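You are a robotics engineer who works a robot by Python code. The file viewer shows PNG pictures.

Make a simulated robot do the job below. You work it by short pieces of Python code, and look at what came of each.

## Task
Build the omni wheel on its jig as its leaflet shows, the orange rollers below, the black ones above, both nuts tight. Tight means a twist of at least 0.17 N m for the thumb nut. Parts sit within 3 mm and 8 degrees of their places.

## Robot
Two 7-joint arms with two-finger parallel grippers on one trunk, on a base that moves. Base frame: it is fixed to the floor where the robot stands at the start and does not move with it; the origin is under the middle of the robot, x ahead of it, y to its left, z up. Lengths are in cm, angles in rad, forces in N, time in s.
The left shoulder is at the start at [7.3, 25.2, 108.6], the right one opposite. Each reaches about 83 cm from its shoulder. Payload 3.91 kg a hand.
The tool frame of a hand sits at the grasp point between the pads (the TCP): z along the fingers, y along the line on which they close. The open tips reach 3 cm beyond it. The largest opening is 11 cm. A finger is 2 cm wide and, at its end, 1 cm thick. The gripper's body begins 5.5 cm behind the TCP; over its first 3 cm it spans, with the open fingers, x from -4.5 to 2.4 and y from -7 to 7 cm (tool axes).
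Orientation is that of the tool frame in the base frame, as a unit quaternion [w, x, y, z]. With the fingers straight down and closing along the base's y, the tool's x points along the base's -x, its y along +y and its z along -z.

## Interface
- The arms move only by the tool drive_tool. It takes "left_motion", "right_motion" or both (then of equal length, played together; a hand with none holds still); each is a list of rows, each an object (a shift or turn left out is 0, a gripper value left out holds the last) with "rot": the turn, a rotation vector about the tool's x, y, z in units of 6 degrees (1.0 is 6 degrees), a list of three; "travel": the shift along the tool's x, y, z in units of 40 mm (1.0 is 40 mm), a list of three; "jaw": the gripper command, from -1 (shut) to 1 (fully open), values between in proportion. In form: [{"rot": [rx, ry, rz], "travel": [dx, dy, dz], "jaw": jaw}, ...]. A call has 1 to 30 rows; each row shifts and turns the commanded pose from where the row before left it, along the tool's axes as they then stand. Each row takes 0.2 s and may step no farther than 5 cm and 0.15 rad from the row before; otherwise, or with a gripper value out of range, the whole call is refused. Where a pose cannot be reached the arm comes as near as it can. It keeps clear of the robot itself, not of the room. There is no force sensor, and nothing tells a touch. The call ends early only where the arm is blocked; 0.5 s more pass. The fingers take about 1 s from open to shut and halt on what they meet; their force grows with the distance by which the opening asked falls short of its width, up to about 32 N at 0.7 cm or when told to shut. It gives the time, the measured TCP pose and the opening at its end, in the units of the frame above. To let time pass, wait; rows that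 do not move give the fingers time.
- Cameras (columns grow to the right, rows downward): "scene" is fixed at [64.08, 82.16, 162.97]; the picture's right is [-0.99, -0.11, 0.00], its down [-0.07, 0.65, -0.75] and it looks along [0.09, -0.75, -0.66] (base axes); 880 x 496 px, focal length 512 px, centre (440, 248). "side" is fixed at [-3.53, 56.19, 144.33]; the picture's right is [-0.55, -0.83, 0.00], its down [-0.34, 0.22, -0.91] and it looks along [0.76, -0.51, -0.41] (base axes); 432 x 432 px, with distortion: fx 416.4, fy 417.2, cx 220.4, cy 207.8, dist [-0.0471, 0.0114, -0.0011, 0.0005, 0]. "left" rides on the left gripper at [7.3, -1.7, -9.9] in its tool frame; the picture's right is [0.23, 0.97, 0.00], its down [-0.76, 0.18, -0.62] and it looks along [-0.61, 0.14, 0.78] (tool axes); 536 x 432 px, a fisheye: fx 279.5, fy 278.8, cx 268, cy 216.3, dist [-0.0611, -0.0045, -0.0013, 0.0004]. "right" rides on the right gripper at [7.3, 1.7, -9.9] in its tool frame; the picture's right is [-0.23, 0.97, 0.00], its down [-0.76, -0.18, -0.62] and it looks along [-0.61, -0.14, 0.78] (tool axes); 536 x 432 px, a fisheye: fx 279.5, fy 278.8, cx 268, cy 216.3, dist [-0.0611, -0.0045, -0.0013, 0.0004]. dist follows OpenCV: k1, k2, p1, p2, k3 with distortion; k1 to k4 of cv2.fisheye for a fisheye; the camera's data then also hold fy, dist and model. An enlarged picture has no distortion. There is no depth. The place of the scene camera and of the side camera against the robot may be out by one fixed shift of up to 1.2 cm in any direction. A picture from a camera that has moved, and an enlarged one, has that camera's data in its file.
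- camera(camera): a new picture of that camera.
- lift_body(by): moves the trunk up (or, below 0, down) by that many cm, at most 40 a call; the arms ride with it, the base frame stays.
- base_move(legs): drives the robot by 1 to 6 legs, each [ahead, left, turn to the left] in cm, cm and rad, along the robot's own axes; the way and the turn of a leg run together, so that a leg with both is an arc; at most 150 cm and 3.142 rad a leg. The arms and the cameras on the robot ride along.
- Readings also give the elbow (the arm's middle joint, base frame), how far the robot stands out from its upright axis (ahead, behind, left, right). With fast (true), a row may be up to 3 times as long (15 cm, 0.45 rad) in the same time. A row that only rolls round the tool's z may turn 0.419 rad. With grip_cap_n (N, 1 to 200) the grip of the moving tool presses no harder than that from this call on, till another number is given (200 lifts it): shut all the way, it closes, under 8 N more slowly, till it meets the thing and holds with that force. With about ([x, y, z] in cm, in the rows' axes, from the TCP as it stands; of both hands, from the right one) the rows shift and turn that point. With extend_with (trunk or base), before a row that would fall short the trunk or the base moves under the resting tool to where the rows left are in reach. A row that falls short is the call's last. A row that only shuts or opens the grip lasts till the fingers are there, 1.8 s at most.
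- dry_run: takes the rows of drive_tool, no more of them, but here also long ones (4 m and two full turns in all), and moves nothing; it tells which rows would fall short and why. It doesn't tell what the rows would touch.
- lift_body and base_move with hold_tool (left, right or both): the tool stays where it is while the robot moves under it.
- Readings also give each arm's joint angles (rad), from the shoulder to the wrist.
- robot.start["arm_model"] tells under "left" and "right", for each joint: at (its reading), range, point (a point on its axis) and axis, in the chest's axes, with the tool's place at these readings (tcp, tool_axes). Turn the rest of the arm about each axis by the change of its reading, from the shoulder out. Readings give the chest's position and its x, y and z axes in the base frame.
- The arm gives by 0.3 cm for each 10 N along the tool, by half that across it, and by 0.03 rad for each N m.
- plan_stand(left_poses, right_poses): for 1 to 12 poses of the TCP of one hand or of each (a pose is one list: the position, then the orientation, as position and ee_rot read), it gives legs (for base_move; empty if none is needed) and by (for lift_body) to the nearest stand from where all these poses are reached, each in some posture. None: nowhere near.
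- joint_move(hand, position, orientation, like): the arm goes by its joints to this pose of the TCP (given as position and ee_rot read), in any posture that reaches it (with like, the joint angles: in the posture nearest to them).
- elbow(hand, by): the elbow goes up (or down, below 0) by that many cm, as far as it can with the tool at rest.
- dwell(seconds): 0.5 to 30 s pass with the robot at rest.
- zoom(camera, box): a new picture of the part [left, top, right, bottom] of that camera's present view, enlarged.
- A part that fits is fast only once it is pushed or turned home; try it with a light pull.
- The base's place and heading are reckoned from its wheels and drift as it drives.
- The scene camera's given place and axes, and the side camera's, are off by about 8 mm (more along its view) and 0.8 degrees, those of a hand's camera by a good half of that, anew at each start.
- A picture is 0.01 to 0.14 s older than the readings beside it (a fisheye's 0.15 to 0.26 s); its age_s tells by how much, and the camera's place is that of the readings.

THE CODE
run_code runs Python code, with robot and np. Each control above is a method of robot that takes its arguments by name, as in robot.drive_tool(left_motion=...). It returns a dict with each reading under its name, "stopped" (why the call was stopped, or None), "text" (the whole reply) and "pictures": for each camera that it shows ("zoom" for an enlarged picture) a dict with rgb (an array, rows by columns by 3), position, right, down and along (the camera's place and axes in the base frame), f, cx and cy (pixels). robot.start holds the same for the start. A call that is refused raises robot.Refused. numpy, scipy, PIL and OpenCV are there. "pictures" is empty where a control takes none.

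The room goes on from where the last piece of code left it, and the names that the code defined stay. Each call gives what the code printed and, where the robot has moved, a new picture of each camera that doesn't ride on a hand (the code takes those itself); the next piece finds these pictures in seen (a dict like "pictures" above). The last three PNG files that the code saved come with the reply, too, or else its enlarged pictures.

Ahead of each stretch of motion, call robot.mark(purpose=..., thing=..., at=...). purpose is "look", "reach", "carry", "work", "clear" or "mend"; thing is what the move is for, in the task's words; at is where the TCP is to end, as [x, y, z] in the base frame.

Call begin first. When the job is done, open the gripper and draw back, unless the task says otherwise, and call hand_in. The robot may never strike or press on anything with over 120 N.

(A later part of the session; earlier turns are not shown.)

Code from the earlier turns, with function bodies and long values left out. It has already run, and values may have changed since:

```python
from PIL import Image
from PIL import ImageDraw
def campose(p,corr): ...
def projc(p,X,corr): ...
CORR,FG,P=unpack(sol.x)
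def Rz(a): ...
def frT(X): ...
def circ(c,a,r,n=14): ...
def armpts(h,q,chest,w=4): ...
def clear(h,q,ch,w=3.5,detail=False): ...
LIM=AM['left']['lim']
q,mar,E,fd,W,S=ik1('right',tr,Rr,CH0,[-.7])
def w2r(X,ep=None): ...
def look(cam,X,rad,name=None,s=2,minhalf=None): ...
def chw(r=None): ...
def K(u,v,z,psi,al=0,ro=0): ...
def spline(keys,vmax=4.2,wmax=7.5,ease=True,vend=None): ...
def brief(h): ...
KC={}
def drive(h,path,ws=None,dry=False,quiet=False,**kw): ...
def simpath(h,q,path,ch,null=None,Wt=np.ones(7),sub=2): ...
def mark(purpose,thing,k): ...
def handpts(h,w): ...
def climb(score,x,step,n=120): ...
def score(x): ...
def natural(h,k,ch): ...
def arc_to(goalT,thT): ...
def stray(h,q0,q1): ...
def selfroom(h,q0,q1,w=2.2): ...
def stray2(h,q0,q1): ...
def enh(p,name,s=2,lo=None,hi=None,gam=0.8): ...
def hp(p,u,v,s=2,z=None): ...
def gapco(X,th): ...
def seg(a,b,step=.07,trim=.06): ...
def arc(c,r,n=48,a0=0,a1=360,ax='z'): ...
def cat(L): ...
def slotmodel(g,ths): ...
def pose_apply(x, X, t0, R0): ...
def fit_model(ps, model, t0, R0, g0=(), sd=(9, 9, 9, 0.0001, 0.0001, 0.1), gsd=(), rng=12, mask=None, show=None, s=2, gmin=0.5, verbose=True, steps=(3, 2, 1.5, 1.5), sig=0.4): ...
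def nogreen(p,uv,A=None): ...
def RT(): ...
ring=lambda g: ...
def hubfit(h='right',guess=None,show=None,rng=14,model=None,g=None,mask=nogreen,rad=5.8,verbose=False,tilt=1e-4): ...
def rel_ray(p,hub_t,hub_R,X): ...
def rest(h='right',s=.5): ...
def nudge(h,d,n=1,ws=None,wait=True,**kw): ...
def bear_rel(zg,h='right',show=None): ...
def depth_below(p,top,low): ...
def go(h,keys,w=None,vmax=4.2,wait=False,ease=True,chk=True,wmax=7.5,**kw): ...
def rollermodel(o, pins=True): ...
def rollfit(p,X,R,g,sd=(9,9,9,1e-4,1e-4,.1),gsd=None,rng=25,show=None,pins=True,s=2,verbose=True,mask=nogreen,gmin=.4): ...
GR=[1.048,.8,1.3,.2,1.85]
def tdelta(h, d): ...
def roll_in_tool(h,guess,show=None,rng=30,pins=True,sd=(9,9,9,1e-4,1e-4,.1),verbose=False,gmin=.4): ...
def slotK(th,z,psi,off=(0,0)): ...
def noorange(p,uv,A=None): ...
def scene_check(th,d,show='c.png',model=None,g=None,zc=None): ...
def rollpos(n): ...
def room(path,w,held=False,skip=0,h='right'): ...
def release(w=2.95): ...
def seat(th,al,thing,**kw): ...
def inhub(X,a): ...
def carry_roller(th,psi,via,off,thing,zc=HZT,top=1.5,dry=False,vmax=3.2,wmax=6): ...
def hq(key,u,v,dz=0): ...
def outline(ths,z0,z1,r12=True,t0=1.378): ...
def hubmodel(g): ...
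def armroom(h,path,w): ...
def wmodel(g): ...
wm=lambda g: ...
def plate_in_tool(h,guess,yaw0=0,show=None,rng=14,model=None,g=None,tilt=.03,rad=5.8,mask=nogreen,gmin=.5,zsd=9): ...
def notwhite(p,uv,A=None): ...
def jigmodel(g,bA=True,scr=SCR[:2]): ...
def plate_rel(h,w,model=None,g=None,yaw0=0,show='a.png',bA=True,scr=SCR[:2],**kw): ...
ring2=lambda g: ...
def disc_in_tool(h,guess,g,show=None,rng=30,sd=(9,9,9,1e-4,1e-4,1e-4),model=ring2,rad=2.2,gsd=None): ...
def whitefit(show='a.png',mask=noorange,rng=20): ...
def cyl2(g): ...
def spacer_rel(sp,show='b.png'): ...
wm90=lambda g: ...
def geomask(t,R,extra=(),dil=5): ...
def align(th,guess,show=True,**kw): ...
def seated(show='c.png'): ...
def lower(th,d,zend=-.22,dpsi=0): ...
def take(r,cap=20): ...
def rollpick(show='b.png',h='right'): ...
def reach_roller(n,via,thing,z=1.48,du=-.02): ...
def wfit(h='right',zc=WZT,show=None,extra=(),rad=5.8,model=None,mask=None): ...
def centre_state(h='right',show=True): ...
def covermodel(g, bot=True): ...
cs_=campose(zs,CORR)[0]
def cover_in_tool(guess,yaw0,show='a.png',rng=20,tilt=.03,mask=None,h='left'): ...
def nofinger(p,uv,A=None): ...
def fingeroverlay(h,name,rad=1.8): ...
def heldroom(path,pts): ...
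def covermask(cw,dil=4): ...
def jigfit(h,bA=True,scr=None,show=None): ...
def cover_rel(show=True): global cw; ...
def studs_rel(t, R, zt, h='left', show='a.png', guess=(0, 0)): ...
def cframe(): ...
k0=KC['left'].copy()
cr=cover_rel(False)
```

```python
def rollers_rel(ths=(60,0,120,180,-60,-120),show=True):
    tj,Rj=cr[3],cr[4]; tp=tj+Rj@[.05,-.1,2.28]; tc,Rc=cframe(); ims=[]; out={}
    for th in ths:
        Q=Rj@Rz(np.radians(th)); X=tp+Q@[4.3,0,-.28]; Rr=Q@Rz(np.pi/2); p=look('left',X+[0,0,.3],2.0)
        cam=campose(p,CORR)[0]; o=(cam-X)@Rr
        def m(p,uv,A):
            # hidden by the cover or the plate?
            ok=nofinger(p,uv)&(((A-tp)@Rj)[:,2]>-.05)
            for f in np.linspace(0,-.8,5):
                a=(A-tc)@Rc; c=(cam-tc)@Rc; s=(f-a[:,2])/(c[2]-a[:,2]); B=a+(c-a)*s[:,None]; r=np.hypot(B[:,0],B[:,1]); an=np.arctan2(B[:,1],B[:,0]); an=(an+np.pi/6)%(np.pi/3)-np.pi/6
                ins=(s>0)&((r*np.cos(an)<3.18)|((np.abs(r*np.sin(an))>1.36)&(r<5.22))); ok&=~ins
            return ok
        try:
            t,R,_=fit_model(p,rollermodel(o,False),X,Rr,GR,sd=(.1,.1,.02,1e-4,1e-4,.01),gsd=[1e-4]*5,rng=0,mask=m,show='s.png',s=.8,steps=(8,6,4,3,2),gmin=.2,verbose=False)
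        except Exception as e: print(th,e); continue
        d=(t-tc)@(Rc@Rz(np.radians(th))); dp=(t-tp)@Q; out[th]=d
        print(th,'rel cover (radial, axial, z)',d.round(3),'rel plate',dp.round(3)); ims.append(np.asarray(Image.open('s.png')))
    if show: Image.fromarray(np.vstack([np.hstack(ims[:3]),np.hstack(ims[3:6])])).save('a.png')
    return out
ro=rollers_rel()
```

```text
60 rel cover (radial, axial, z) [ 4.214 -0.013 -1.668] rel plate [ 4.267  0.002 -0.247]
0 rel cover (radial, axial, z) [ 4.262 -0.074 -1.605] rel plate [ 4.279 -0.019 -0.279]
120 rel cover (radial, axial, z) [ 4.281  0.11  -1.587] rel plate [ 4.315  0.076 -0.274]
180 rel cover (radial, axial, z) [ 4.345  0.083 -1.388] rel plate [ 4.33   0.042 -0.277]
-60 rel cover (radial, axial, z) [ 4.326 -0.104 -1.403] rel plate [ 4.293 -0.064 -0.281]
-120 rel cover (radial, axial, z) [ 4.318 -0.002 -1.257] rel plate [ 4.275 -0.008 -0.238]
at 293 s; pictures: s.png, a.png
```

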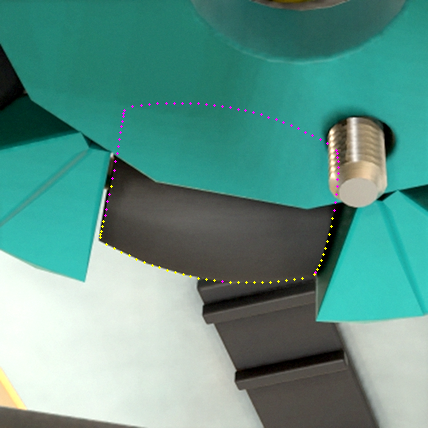

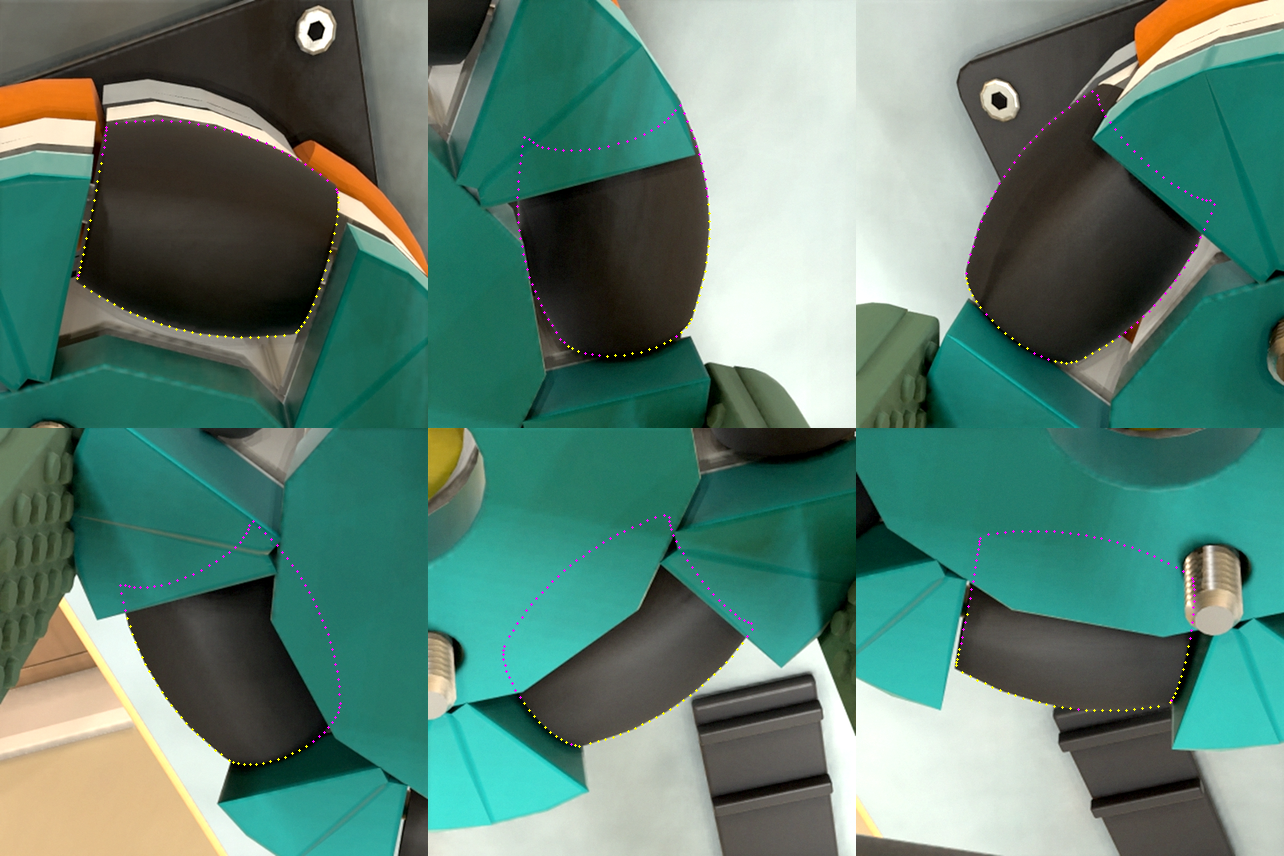

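```python
k0=KC['left'].copy()
drive('left',np.array([k0+[-.02,0,-.14,0,0,0],k0+[-.03,0,-.28,0,0,0],k0+[-.03,0,-.42,0,0,0]]),quiet=True); rest('left'); brief('left'); cr=cover_rel(True)
o=studs_rel(*cframe(),1.975-cr[2][2],guess=(0,.0))
```

```text
t=294.5 stopped=None k=[   0.18   -0.24    6.17 -119.72   -0.25    0.01] w=10.32 sw=104 q=[ 1.58 -0.02 -1.51  1.56  1.28 -1.63 -0.18] chest=[ 34.3   0.7 122.3] err=[ 0.22 -0.17  0.1 ] [-0.22  0.13  0.23]
  fit n 331 med px 0.22 sd [0.001 0.002 0.005] [0.05 0.05 0.02] g [0.359 1.149]
cover in tool [-0.075  0.002  2.233] [ 0.2   0.24 -0.22]
  fit n 111 med px 0.28 sd [0.002 0.002 0.004] [0.01 0.01 0.01] g [0.256 0.96  0.55 ]
cover top rel jig [ 0.052 -0.028  3.195] yaw 0.04 tilt [-0.09 -0.01]
  fit n 15 med px 0.12 sd [0.007 0.002 0.   ] [0.01 0.01 0.22] g [0.]
plate rel jig [ 0.06  -0.093  2.28 ] 0.17 | cover rel plate [-0.007  0.065  0.915]
studs [[-0.055, 2.348], [-0.052, -2.345]] mid [-0.054  0.001] spacing 4.694 yaw 0.05
at 295 s; pictures: scene, side, b.png, s.png, a.png
```

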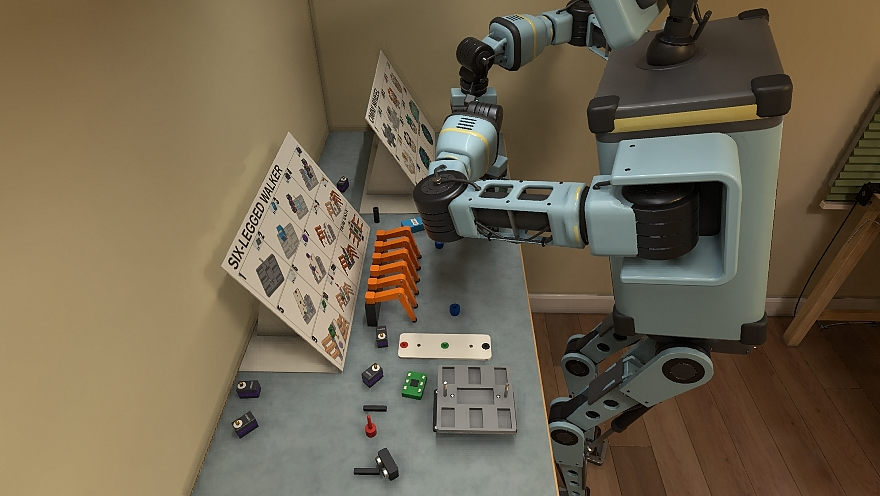

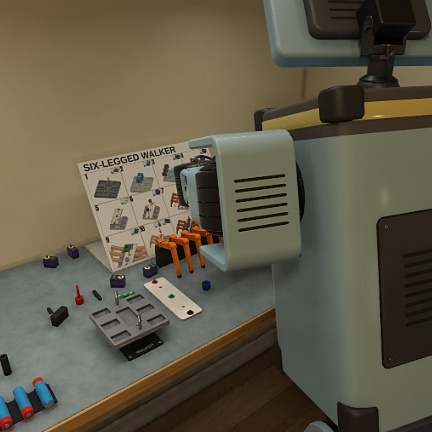

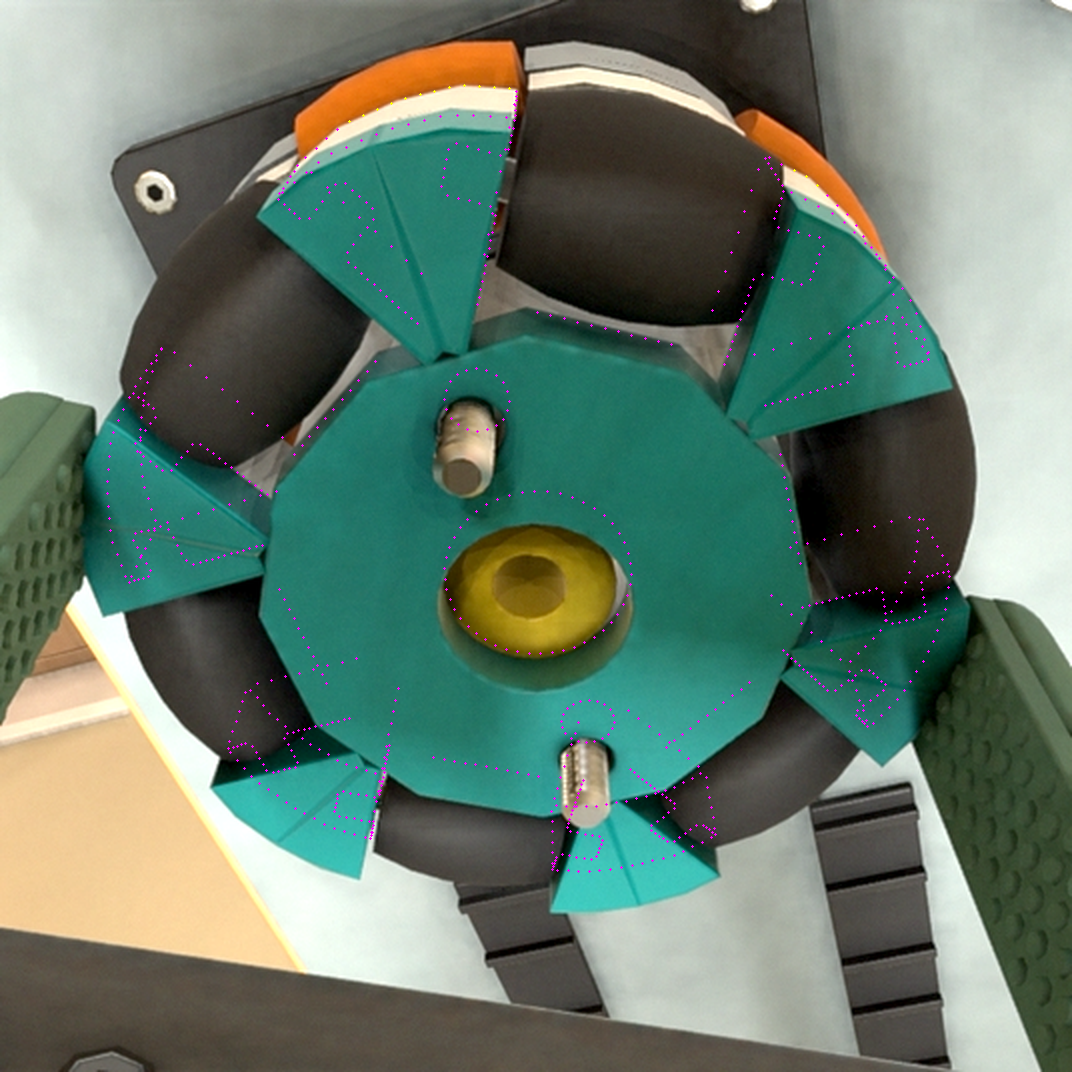

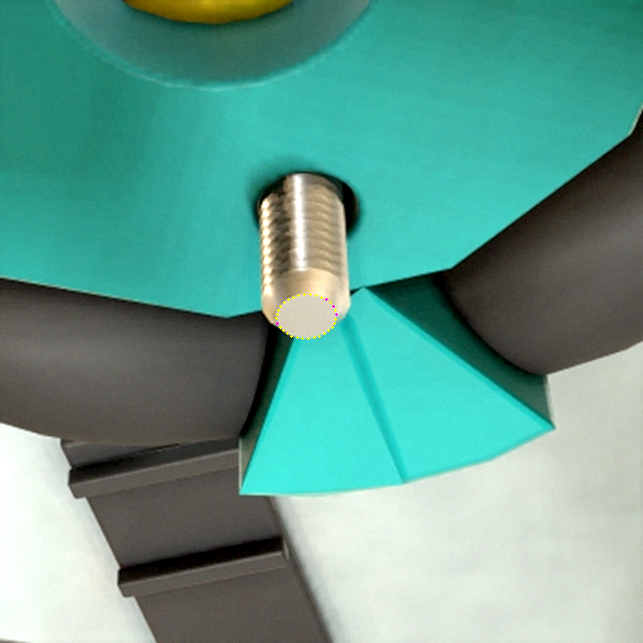

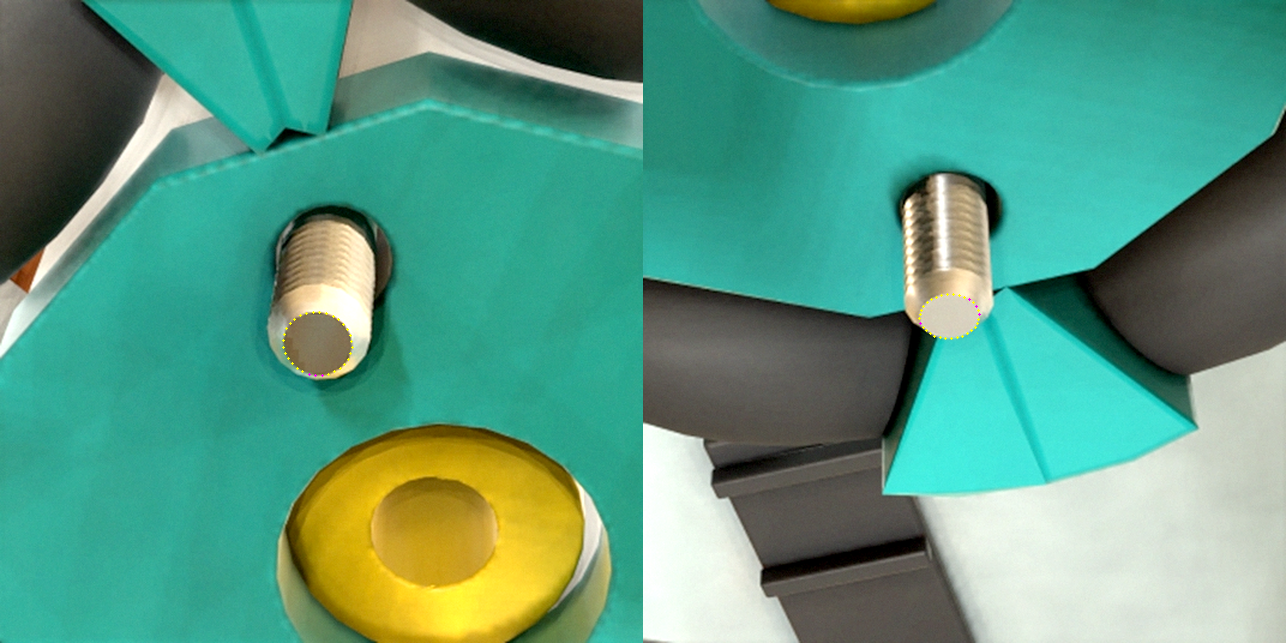

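```python
k0=KC['left'].copy()
drive('left',np.array([k0+[-.035,-.02,0,0,0,0],k0+[-.07,-.04,-.02,0,0,0],k0+[-.085,-.05,-.06,0,0,0]]),quiet=True); rest('left'); brief('left'); cr=cover_rel(True)
o=studs_rel(*cframe(),1.975-cr[2][2],guess=(0,.0))
```

```text
t=295.7 stopped=None k=[   0.04   -0.26    6.21 -119.71   -0.21   -0.03] w=10.32 sw=104 q=[ 1.58 -0.02 -1.51  1.56  1.28 -1.63 -0.18] chest=[ 34.3   0.7 122.3] err=[ 0.16 -0.14  0.2 ] [-0.2   0.08  0.24]
  fit n 320 med px 0.22 sd [0.001 0.002 0.005] [0.05 0.05 0.02] g [0.359 1.149]
cover in tool [-0.074  0.003  2.236] [ 0.17  0.18 -0.25]
  fit n 117 med px 0.32 sd [0.002 0.002 0.005] [0.01 0.01 0.01] g [0.256 0.96  0.55 ]
cover top rel jig [-0.011 -0.024  3.228] yaw 0.06 tilt [-0.07  0.05]
  fit n 15 med px 0.12 sd [0.007 0.002 0.   ] [0.01 0.01 0.23] g [0.]
plate rel jig [ 0.052 -0.098  2.28 ] 0.29 | cover rel plate [-0.063  0.073  0.948]
studs [[-0.007, 2.331], [-0.004, -2.374]] mid [-0.005 -0.021] spacing 4.705 yaw 0.04
at 296 s; pictures: scene, side, b.png, s.png, a.png
```

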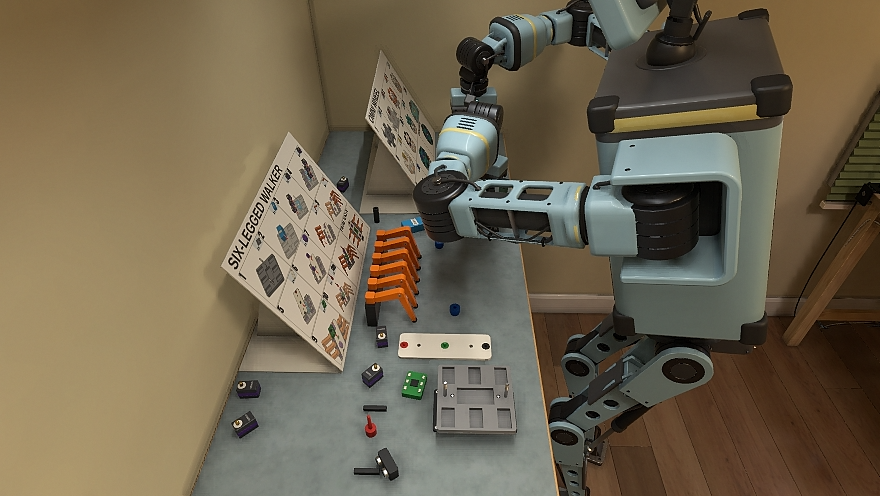

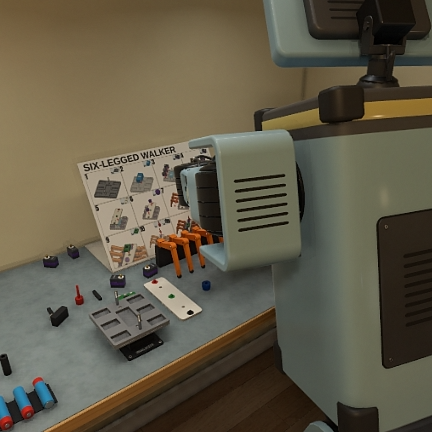

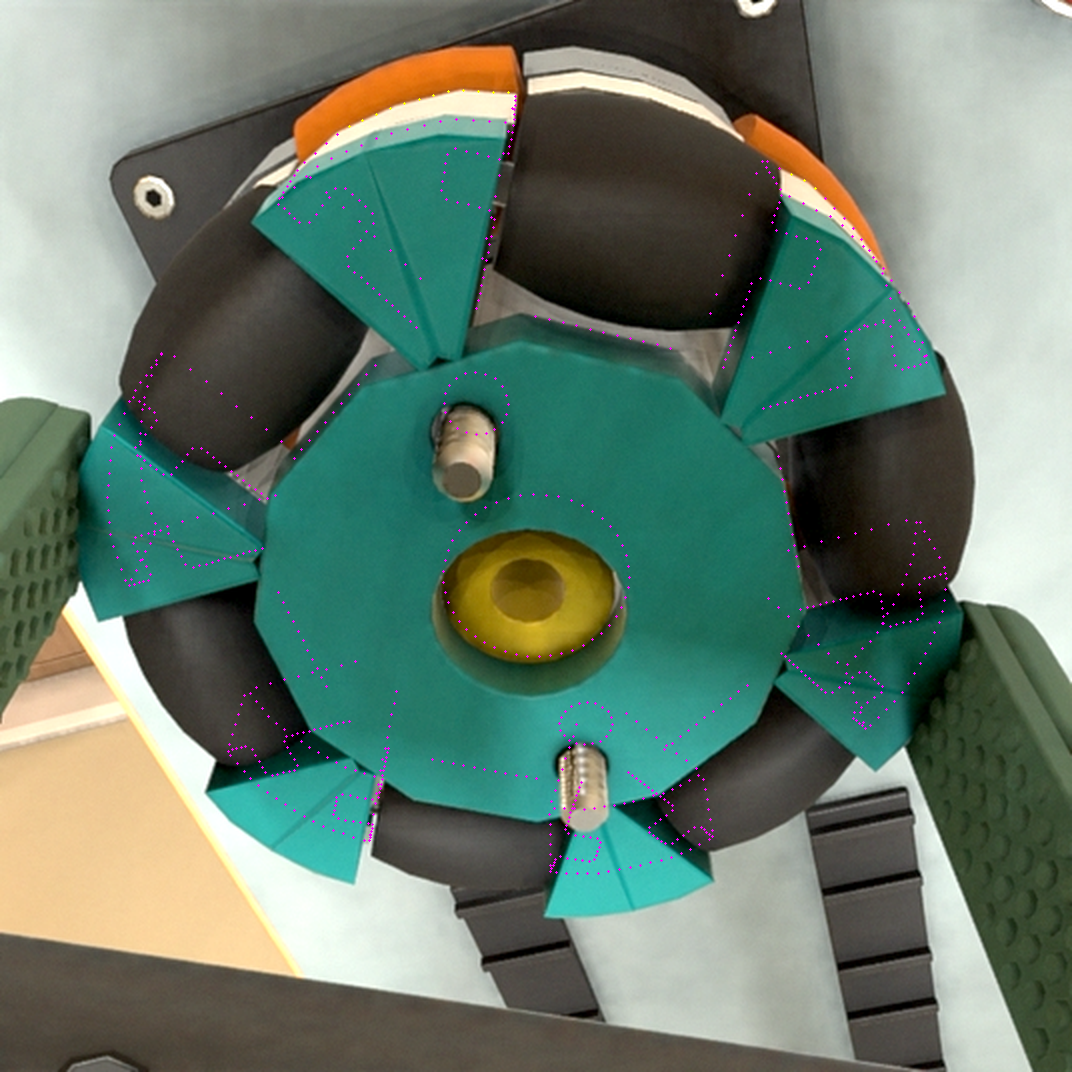

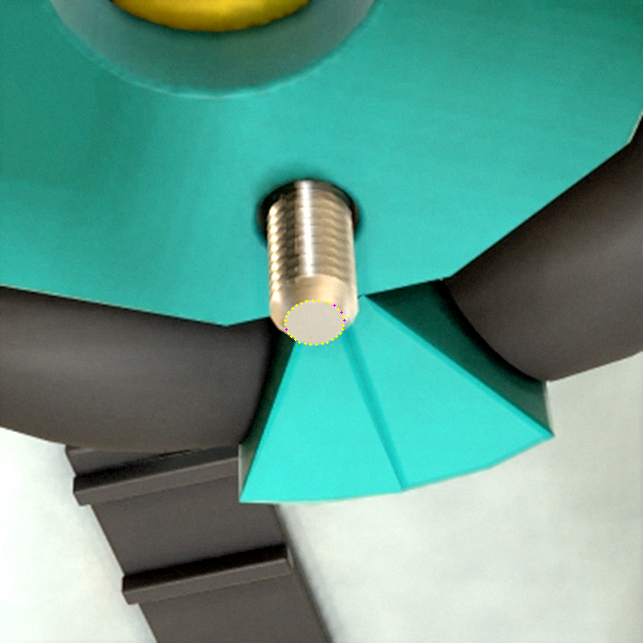

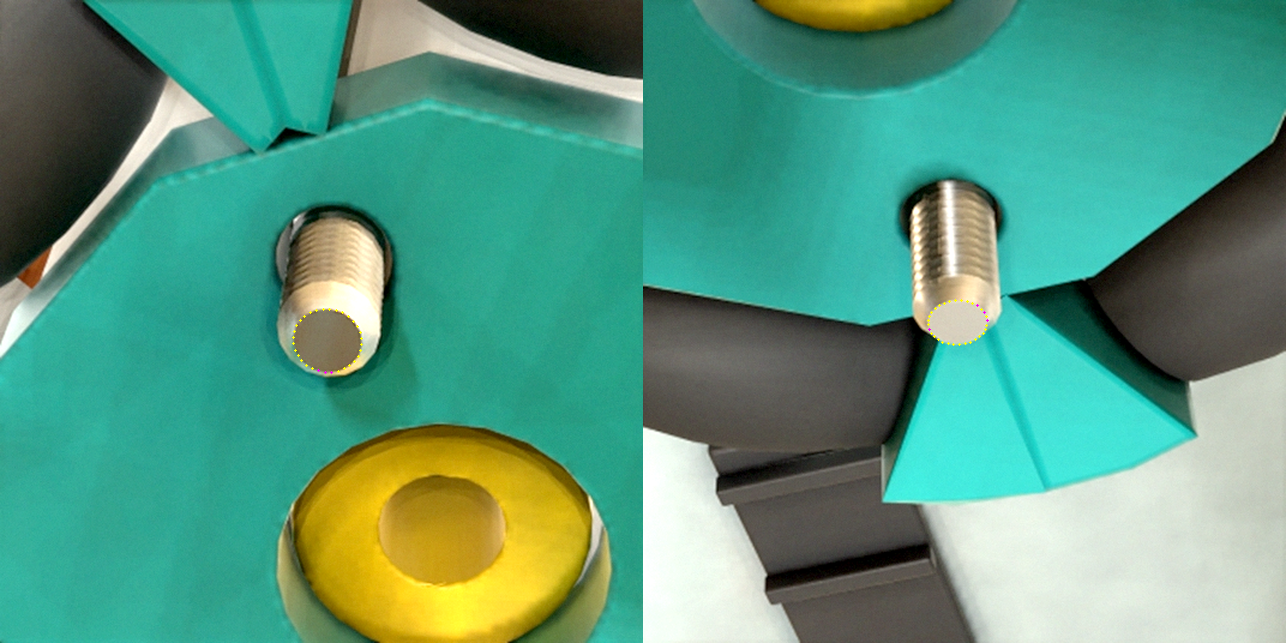

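```python
k0=KC['left'].copy()
drive('left',np.array([k0+[0,-.03,0,0,0,0],k0+[0,-.06,0,0,0,0],k0+[0,-.08,0,0,0,0]]),quiet=True); rest('left'); brief('left'); cr=cover_rel(True)
o=studs_rel(*cframe(),1.975-cr[2][2],guess=(0,.0))
```

```text
t=296.9 stopped=None k=[  -0.06   -0.38    6.12 -119.8    -0.15    0.01] w=10.32 sw=104 q=[ 1.58 -0.03 -1.51  1.56  1.28 -1.63 -0.18] chest=[ 34.3   0.7 122.3] err=[ 0.06 -0.18  0.11] [-0.13  0.08  0.15]
  fit n 328 med px 0.23 sd [0.001 0.002 0.005] [0.05 0.05 0.02] g [0.359 1.149]
cover in tool [-0.075  0.     2.238] [ 0.16  0.15 -0.24]
  fit n 107 med px 0.28 sd [0.002 0.002 0.004] [0.01 0.01 0.01] g [0.256 0.96  0.55 ]
cover top rel jig [-0.054 -0.088  3.201] yaw 0.01 tilt [-0.04 -0.04]
  fit n 18 med px 0.17 sd [0.005 0.002 0.   ] [0.01 0.01 0.23] g [0.]
plate rel jig [ 0.058 -0.093  2.28 ] 0.29 | cover rel plate [-0.112  0.005  0.921]
studs [[0.051, 2.403], [0.057, -2.296]] mid [0.054 0.054] spacing 4.698 yaw 0.07
at 297 s; pictures: scene, side, b.png, s.png, a.png
```

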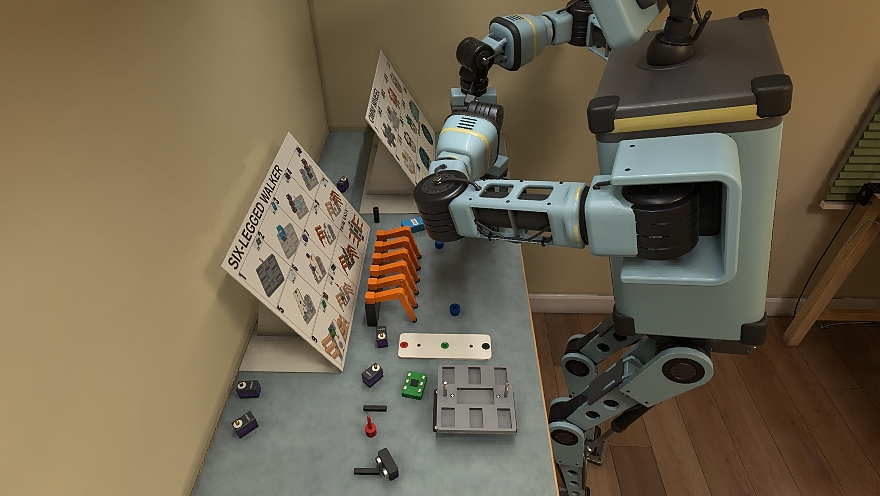

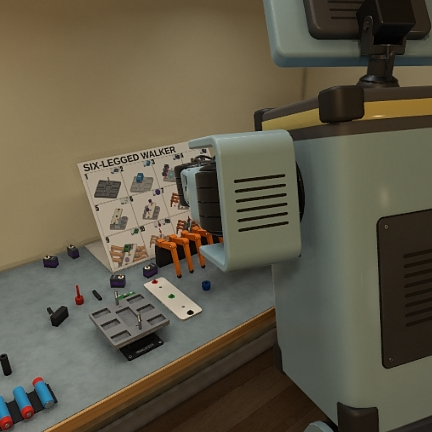

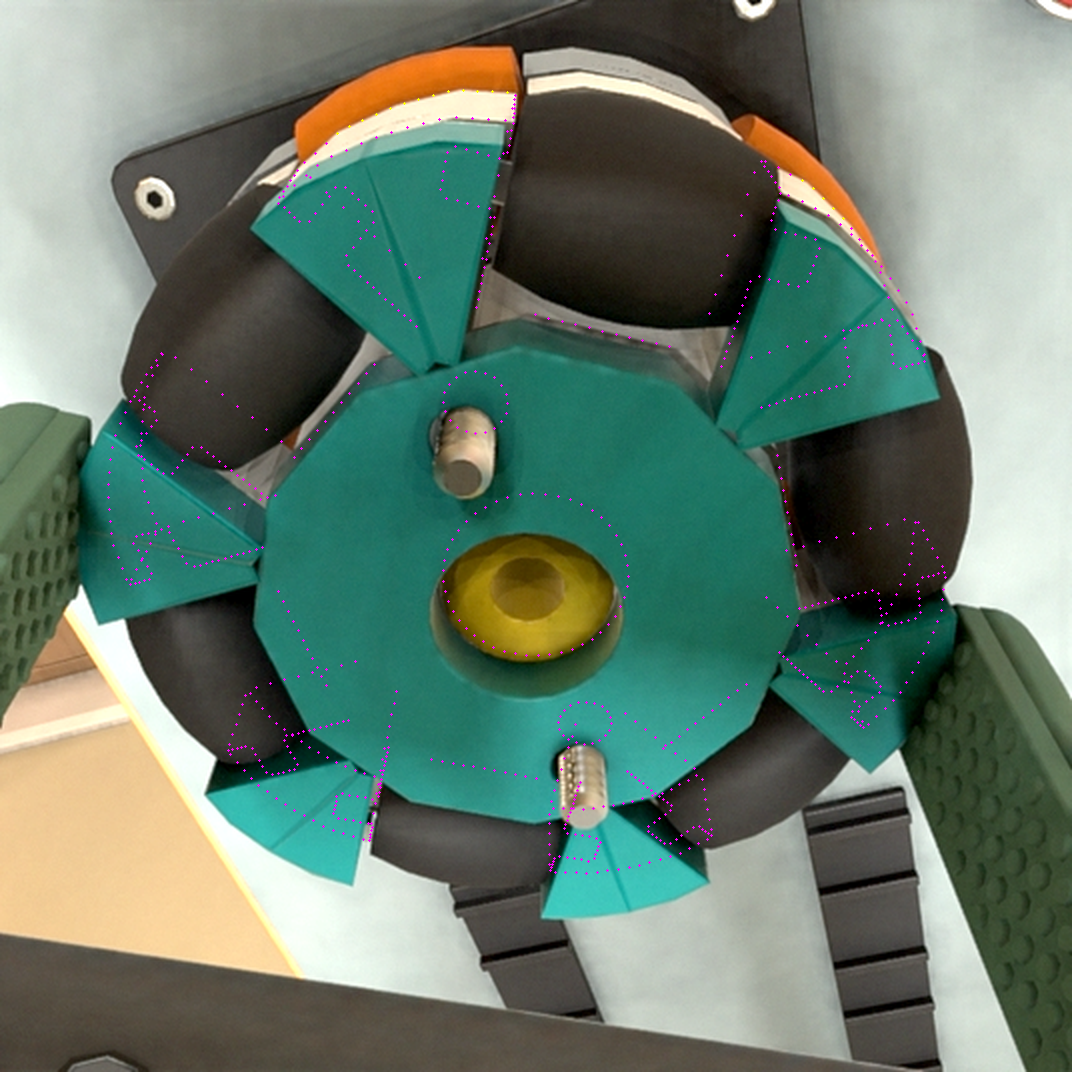

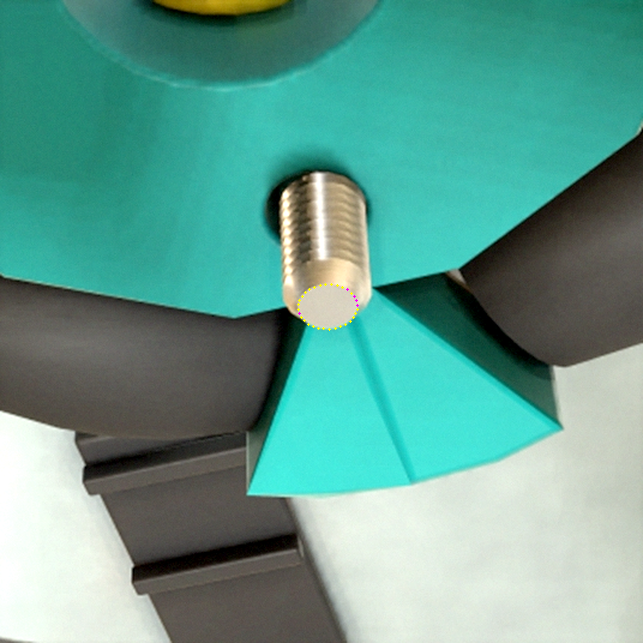

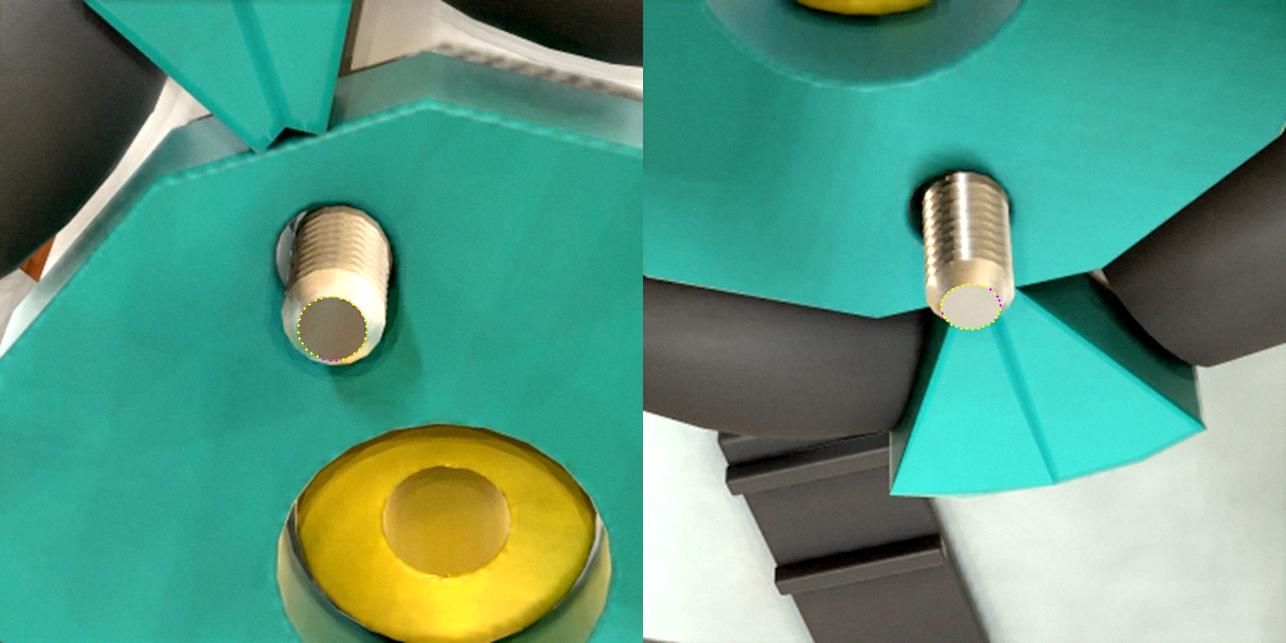

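```python
tc,Rc=cframe(); Q=Rc@Rz(np.radians(60))
q=look('left',tc+Q@[3.139,0,-.5],1.2); im=enh(q,None,2,gam=.7); d=ImageDraw.Draw(im)
for z,col in((0,(255,0,0)),(-.7,(255,255,0)),(-.8,(255,0,255)),(-.9,(0,0,255))):
    for u,v in projc(q,np.array([[3.139,y,z] for y in np.linspace(-.8,.8,12)])@Q.T+tc,CORR)*2: d.ellipse([u-1.5,v-1.5,u+1.5,v+1.5],fill=col)
im.save('a.png')
q=look('left',tc+[0,0,-.4],1.4); im=enh(q,None,2,gam=.7); d=ImageDraw.Draw(im)
for z,r_,col in((0,1.149,(255,0,0)),(-.8,1.149,(255,0,255)),(-.66,1.075,(0,0,255)),(-.66,.452,(0,0,255))):
    for u,v in projc(q,circ(np.array([0,0,z]),np.array([0,0,1.]),r_,60)@Rc.T+tc,CORR)*2: d.ellipse([u-1.5,v-1.5,u+1.5,v+1.5],fill=col)
im.save('b.png')
q=look('left',tc+Rc@[0,5,-.8],1.6); enh(q,'c.png',2,gam=1)
```

```text
at 297 s; pictures: a.png, b.png, c.png
```

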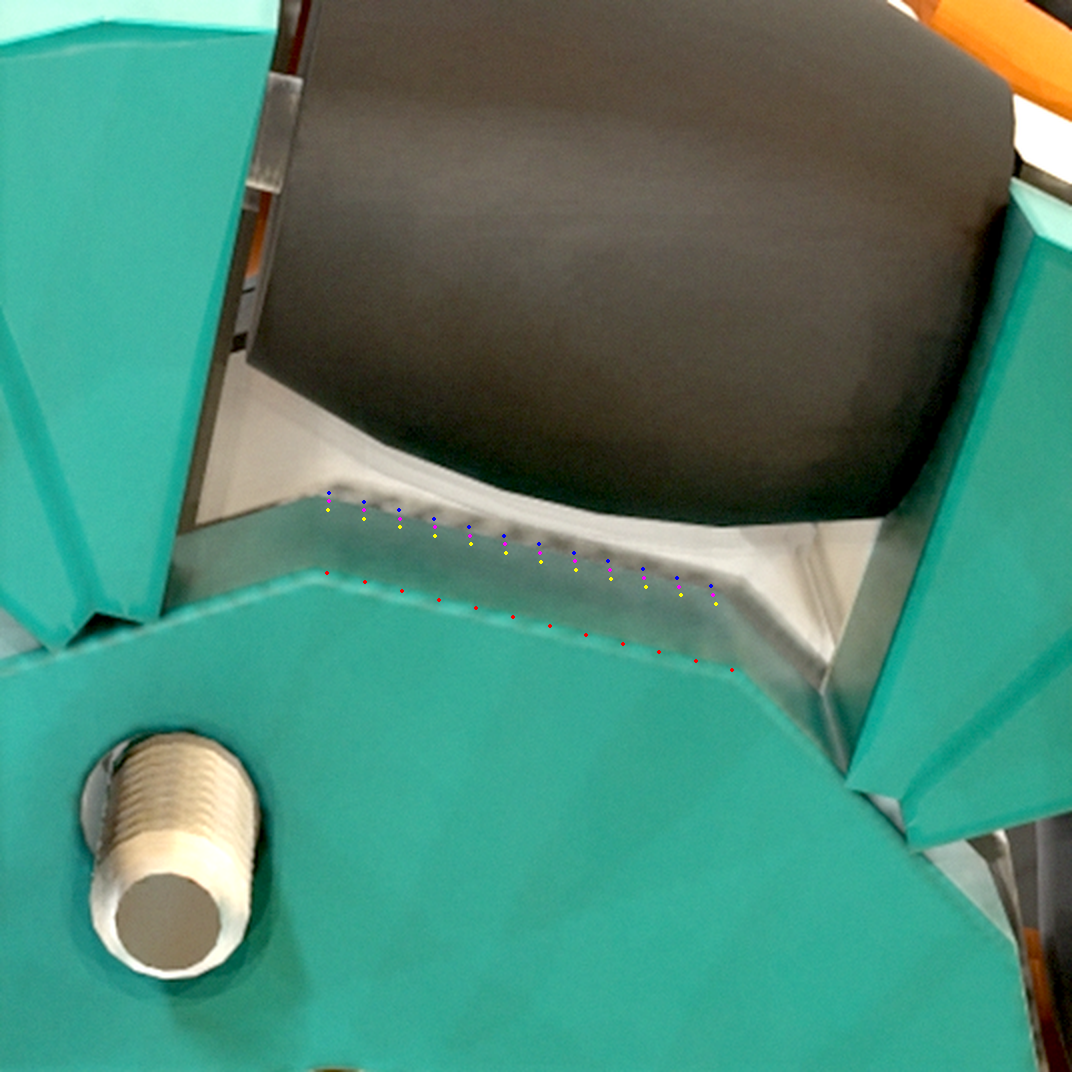

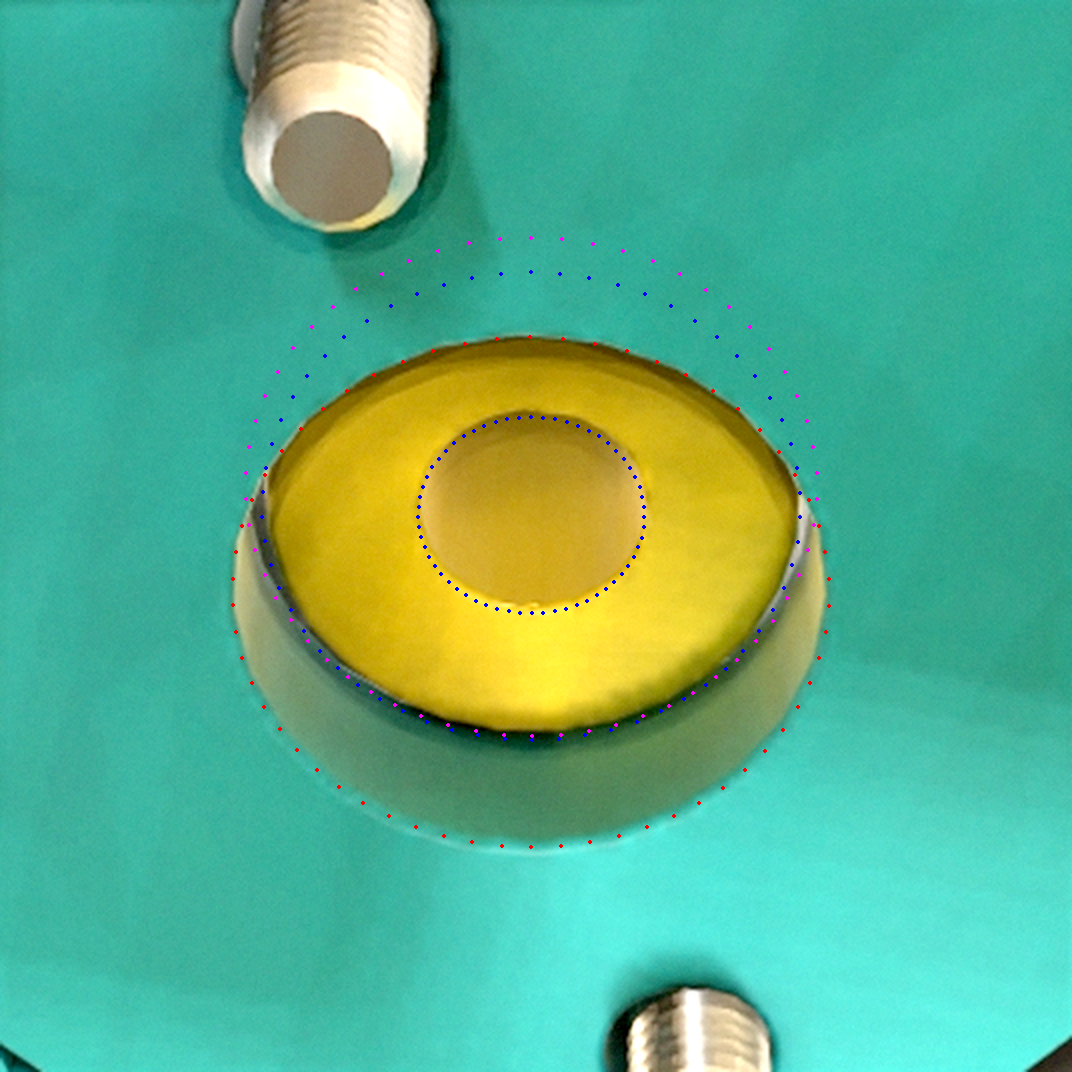

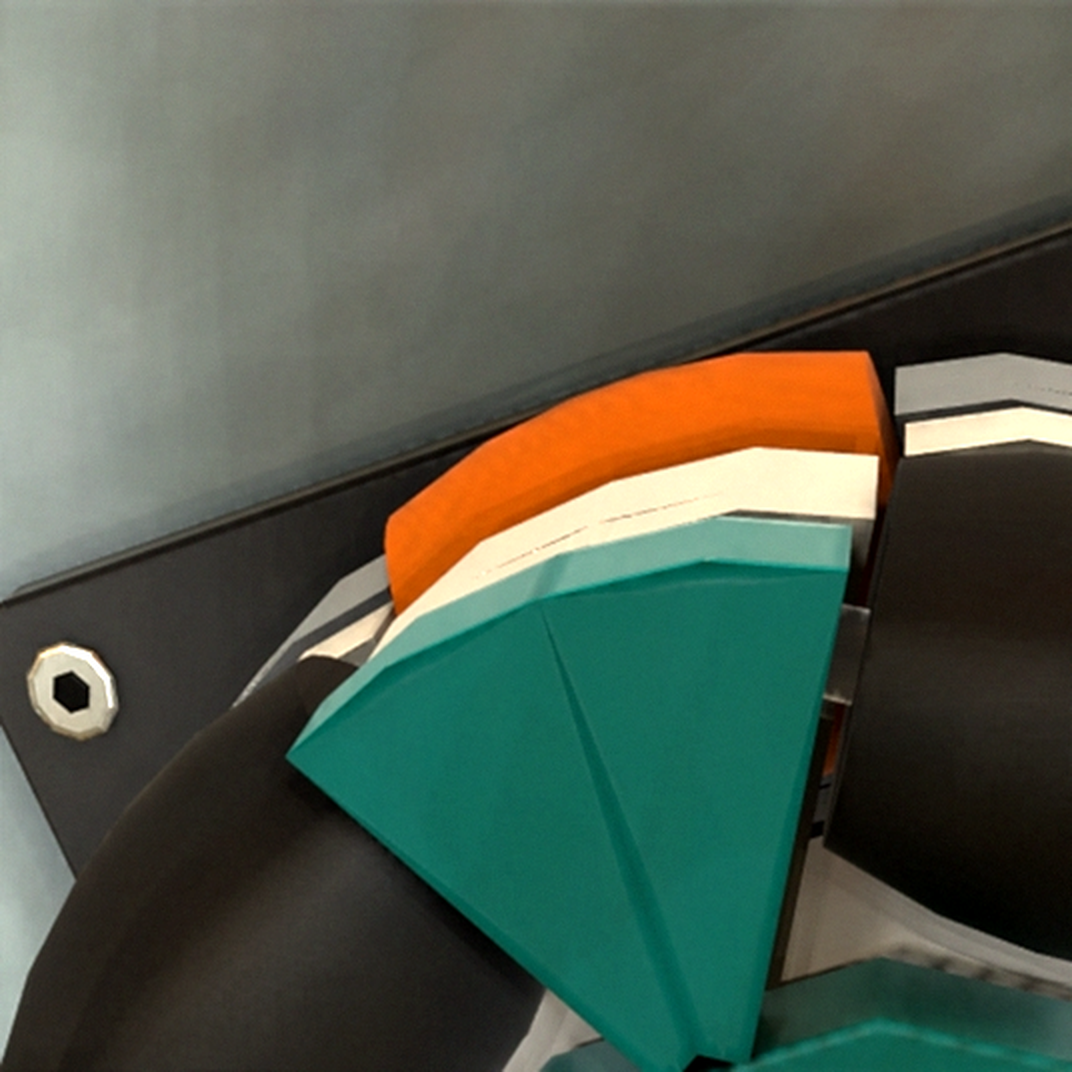

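```python
def sightclear(a):
    Pn=np.vstack([a['body'],a['fore'],a['upper']]); m=99
    for X in (frT([0,0,7]),frT([9,6,1])):
        d=X-cs_; L=np.linalg.norm(d); d=d/L; s=np.clip((Pn-cs_)@d,0,L); m=min(m,np.linalg.norm(Pn-cs_-s[:,None]*d,axis=1).min())
    return m
k0=KC['left'].copy()
Qr=simpath('right',np.array(S['right_joint angles']),spline([KC['right'],K(4,0,12,-90),K(5.8,29.5,1,-90)]),chw()); ar=armpts('right',Qr[-1],chw(),3.5); Pr=np.vstack([ar['body'],ar['fore'],ar['upper']])
print('right at nut1',Qr[-1].round(2),np.minimum(Qr-LIM[:,0],LIM[:,1]-Qr).min(0).round(2),clear('right',Qr[-1],chw(),3.5,True),sightclear(ar))
from scipy.spatial import cKDTree
for kp in [K(u,v,z,ps) for u,v,z,ps in((2,45,14,-60),(2,55,14,-50),(12,55,14,-40),(22,55,14,-30),(28,55,15,-20),(5,65,14,-30),(15,65,14,-20),(-5,60,14,-30),(20,62,12,-20))]:
    path=spline([k0,k0+[0,0,3,0,0,0],K(1,10,12.5,-110),K((kp[0]+2)/2*.7,36,14.5,(kp[3]-90)/2),kp]); Q=simpath('left',np.array(S['left_joint angles']),path,chw()); a=armpts('left',Q[-1],chw(),11)
    print(kp[:4],len(path),'sight',round(sightclear(a),1),'to right',round(cKDTree(Pr).query(np.vstack([a['body'],a['fore'],a['upper']]))[0].min(),1),'margin',np.minimum(Q-LIM[:,0],LIM[:,1]-Q).min().round(2),armroom('left',path,11))
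```

```text
right at nut1 [ 1.67 -0.41 -1.82  1.18 -1.67  1.34 -0.3 ] [ 1.02 -0.01  0.74  0.59  1.19  0.56  1.97] {'legs': 3.1, 'table': 3.7} 0.33185174438668896
[  2.  45.  14. -60.] 14 sight 0.2 to right 6.4 margin -0.09 {}
[  2.  55.  14. -50.] 16 sight 2.7 to right 13.1 margin -0.1 {}
[ 12.  55.  14. -40.] 17 sight 0.7 to right 9.7 margin 0.05 {}
[ 22.  55.  14. -30.] 18 sight 3.8 to right 13.2 margin 0.16 {}
[ 28.  55.  15. -20.] 19 sight 6.3 to right 18.1 margin 0.21 {}
[  5.  65.  14. -30.] 19 sight 6.1 to right 19.5 margin -0.05 {}
[ 15.  65.  14. -20.] 20 sight 5.5 to right 19.3 margin 0.08 {}
[ -5.  60.  14. -30.] 18 sight 10.5 to right 19.7 margin -0.23 {}
[ 20.  62.  12. -20.] 20 sight 6.3 to right 18.1 margin 0.14 {}
at 297 s; pictures: none, as the robot has not moved
```

```python
k0=KC['left'].copy(); BA=np.array([8.8,3.95])
for ps in(-120,-105,-90,-75):
    kb=K(*BA,.28,ps); print(ps,room(np.array([kb+[0,0,1,0,0,0],kb]),3.2,h='left'),heldroom(np.array([kb+[0,0,1,0,0,0],kb]),np.vstack(handpts('left',3.2))))
q=look('left',w2r(frT([10,5,1])),5); enh(q,'a.png',2)
```

```text
-120 (3.41, 1.79, 0.68) {'leaf': 4.1, 'legs': 0.7, 'jig': 1.0}
-105 (2.7, 1.24, 0.64) {'leaf': 4.5, 'legs': 0.6, 'jig': 0.9}
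-90 (3.1, 0.97, 0.8) {'leaf': 5.7, 'legs': 0.8, 'jig': 1.1}
-75 (3.12, 1.04, 0.64) {'leaf': 5.4, 'legs': 0.6, 'jig': 0.9}
at 297 s; pictures: a.png
```

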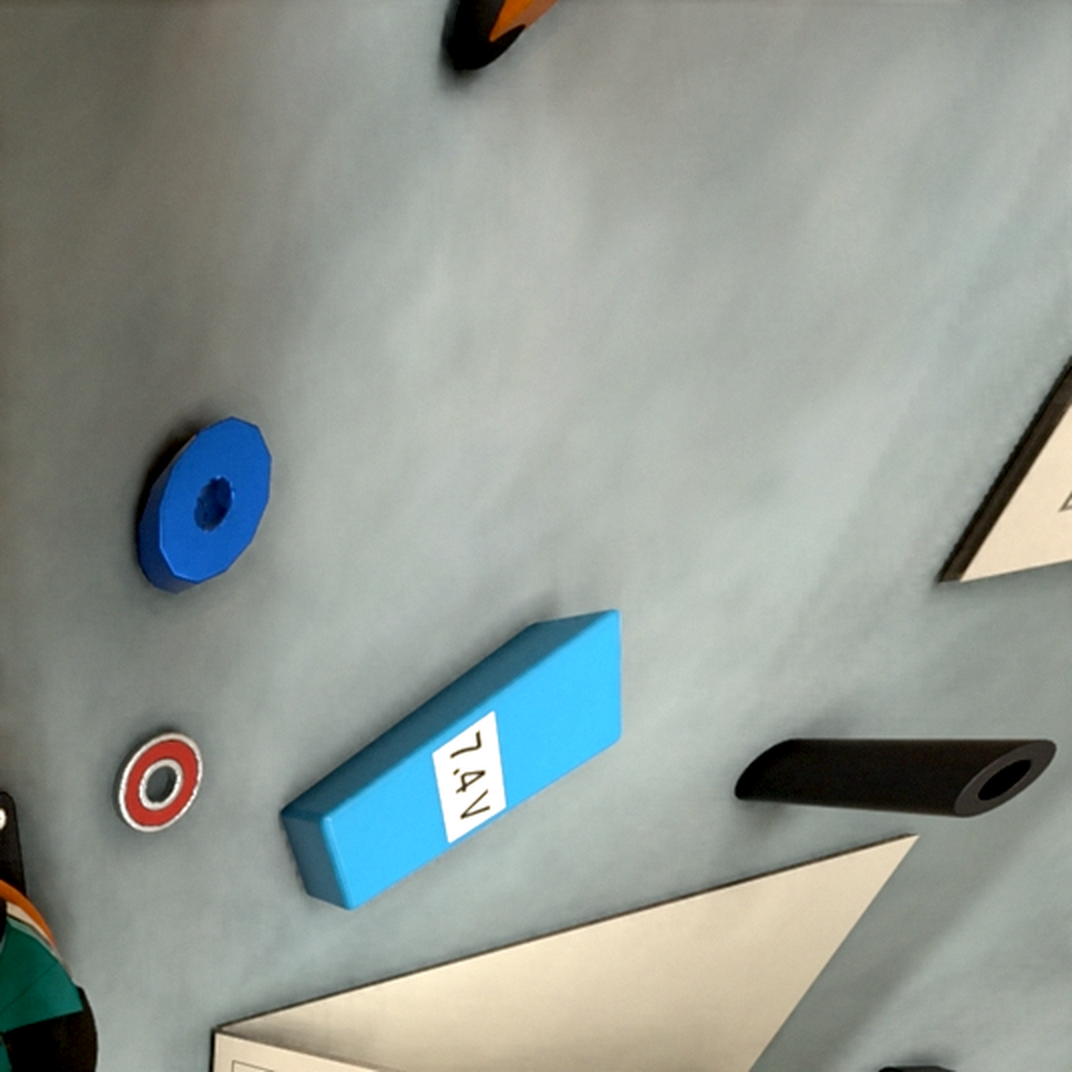

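```python
k0=KC['left'].copy(); kb=K(*BA,1.7,-75)
keys=[k0+[0,0,2.9,0,0,0],K(4,1.8,10,-100),K(8.3,3.75,8.3,-80),K(*BA,4.5,-75),kb]
path=spline([k0]+keys,vmax=2.8,wmax=7); ws=[11 if i<1 else max(3.2,11-2.7*i) for i in range(len(path))]
for i,(k,w) in enumerate(zip(path,ws)): print(k[:4].round(1),w,room(np.array([path[max(i-1,0)] if i else k0,k]),ws[max(i-1,0)],h='left'))
print(armroom('left',path,3.2))
```

```text
[  -0.1   -0.2    7.3 -119.9] 11 (4.1, 0.1, 7.09)
[   0.4    0.1    9.4 -117.4] 8.3 (4.03, 1.23, 7.72)
[   1.8    0.8    9.8 -110.5] 5.6 (2.32, 2.8, 8.58)
[   3.2    1.4   10.  -103.6] 3.2 (1.76, 3.11, 8.84)
[  4.7   2.1  10.  -96.7] 3.2 (2.03, 3.2, 9.04)
[  6.3   2.9   9.6 -89.8] 3.2 (2.85, 2.83, 7.87)
[  7.8   3.5   8.8 -82.9] 3.2 (4.06, 2.11, 6.18)
[  8.6   3.9   6.8 -76.9] 3.2 (5.19, 1.19, 4.94)
[  8.8   4.    4.1 -75. ] 3.2 (5.38, 1.04, 2.22)
[  8.8   4.    2.4 -75. ] 3.2 (4.11, 1.04, 0.78)
[  8.8   4.    1.7 -75. ] 3.2 (3.68, 1.04, 0.64)
{'legs': 2.5, 'table': 5.1}
at 297 s; pictures: none, as the robot has not moved
```

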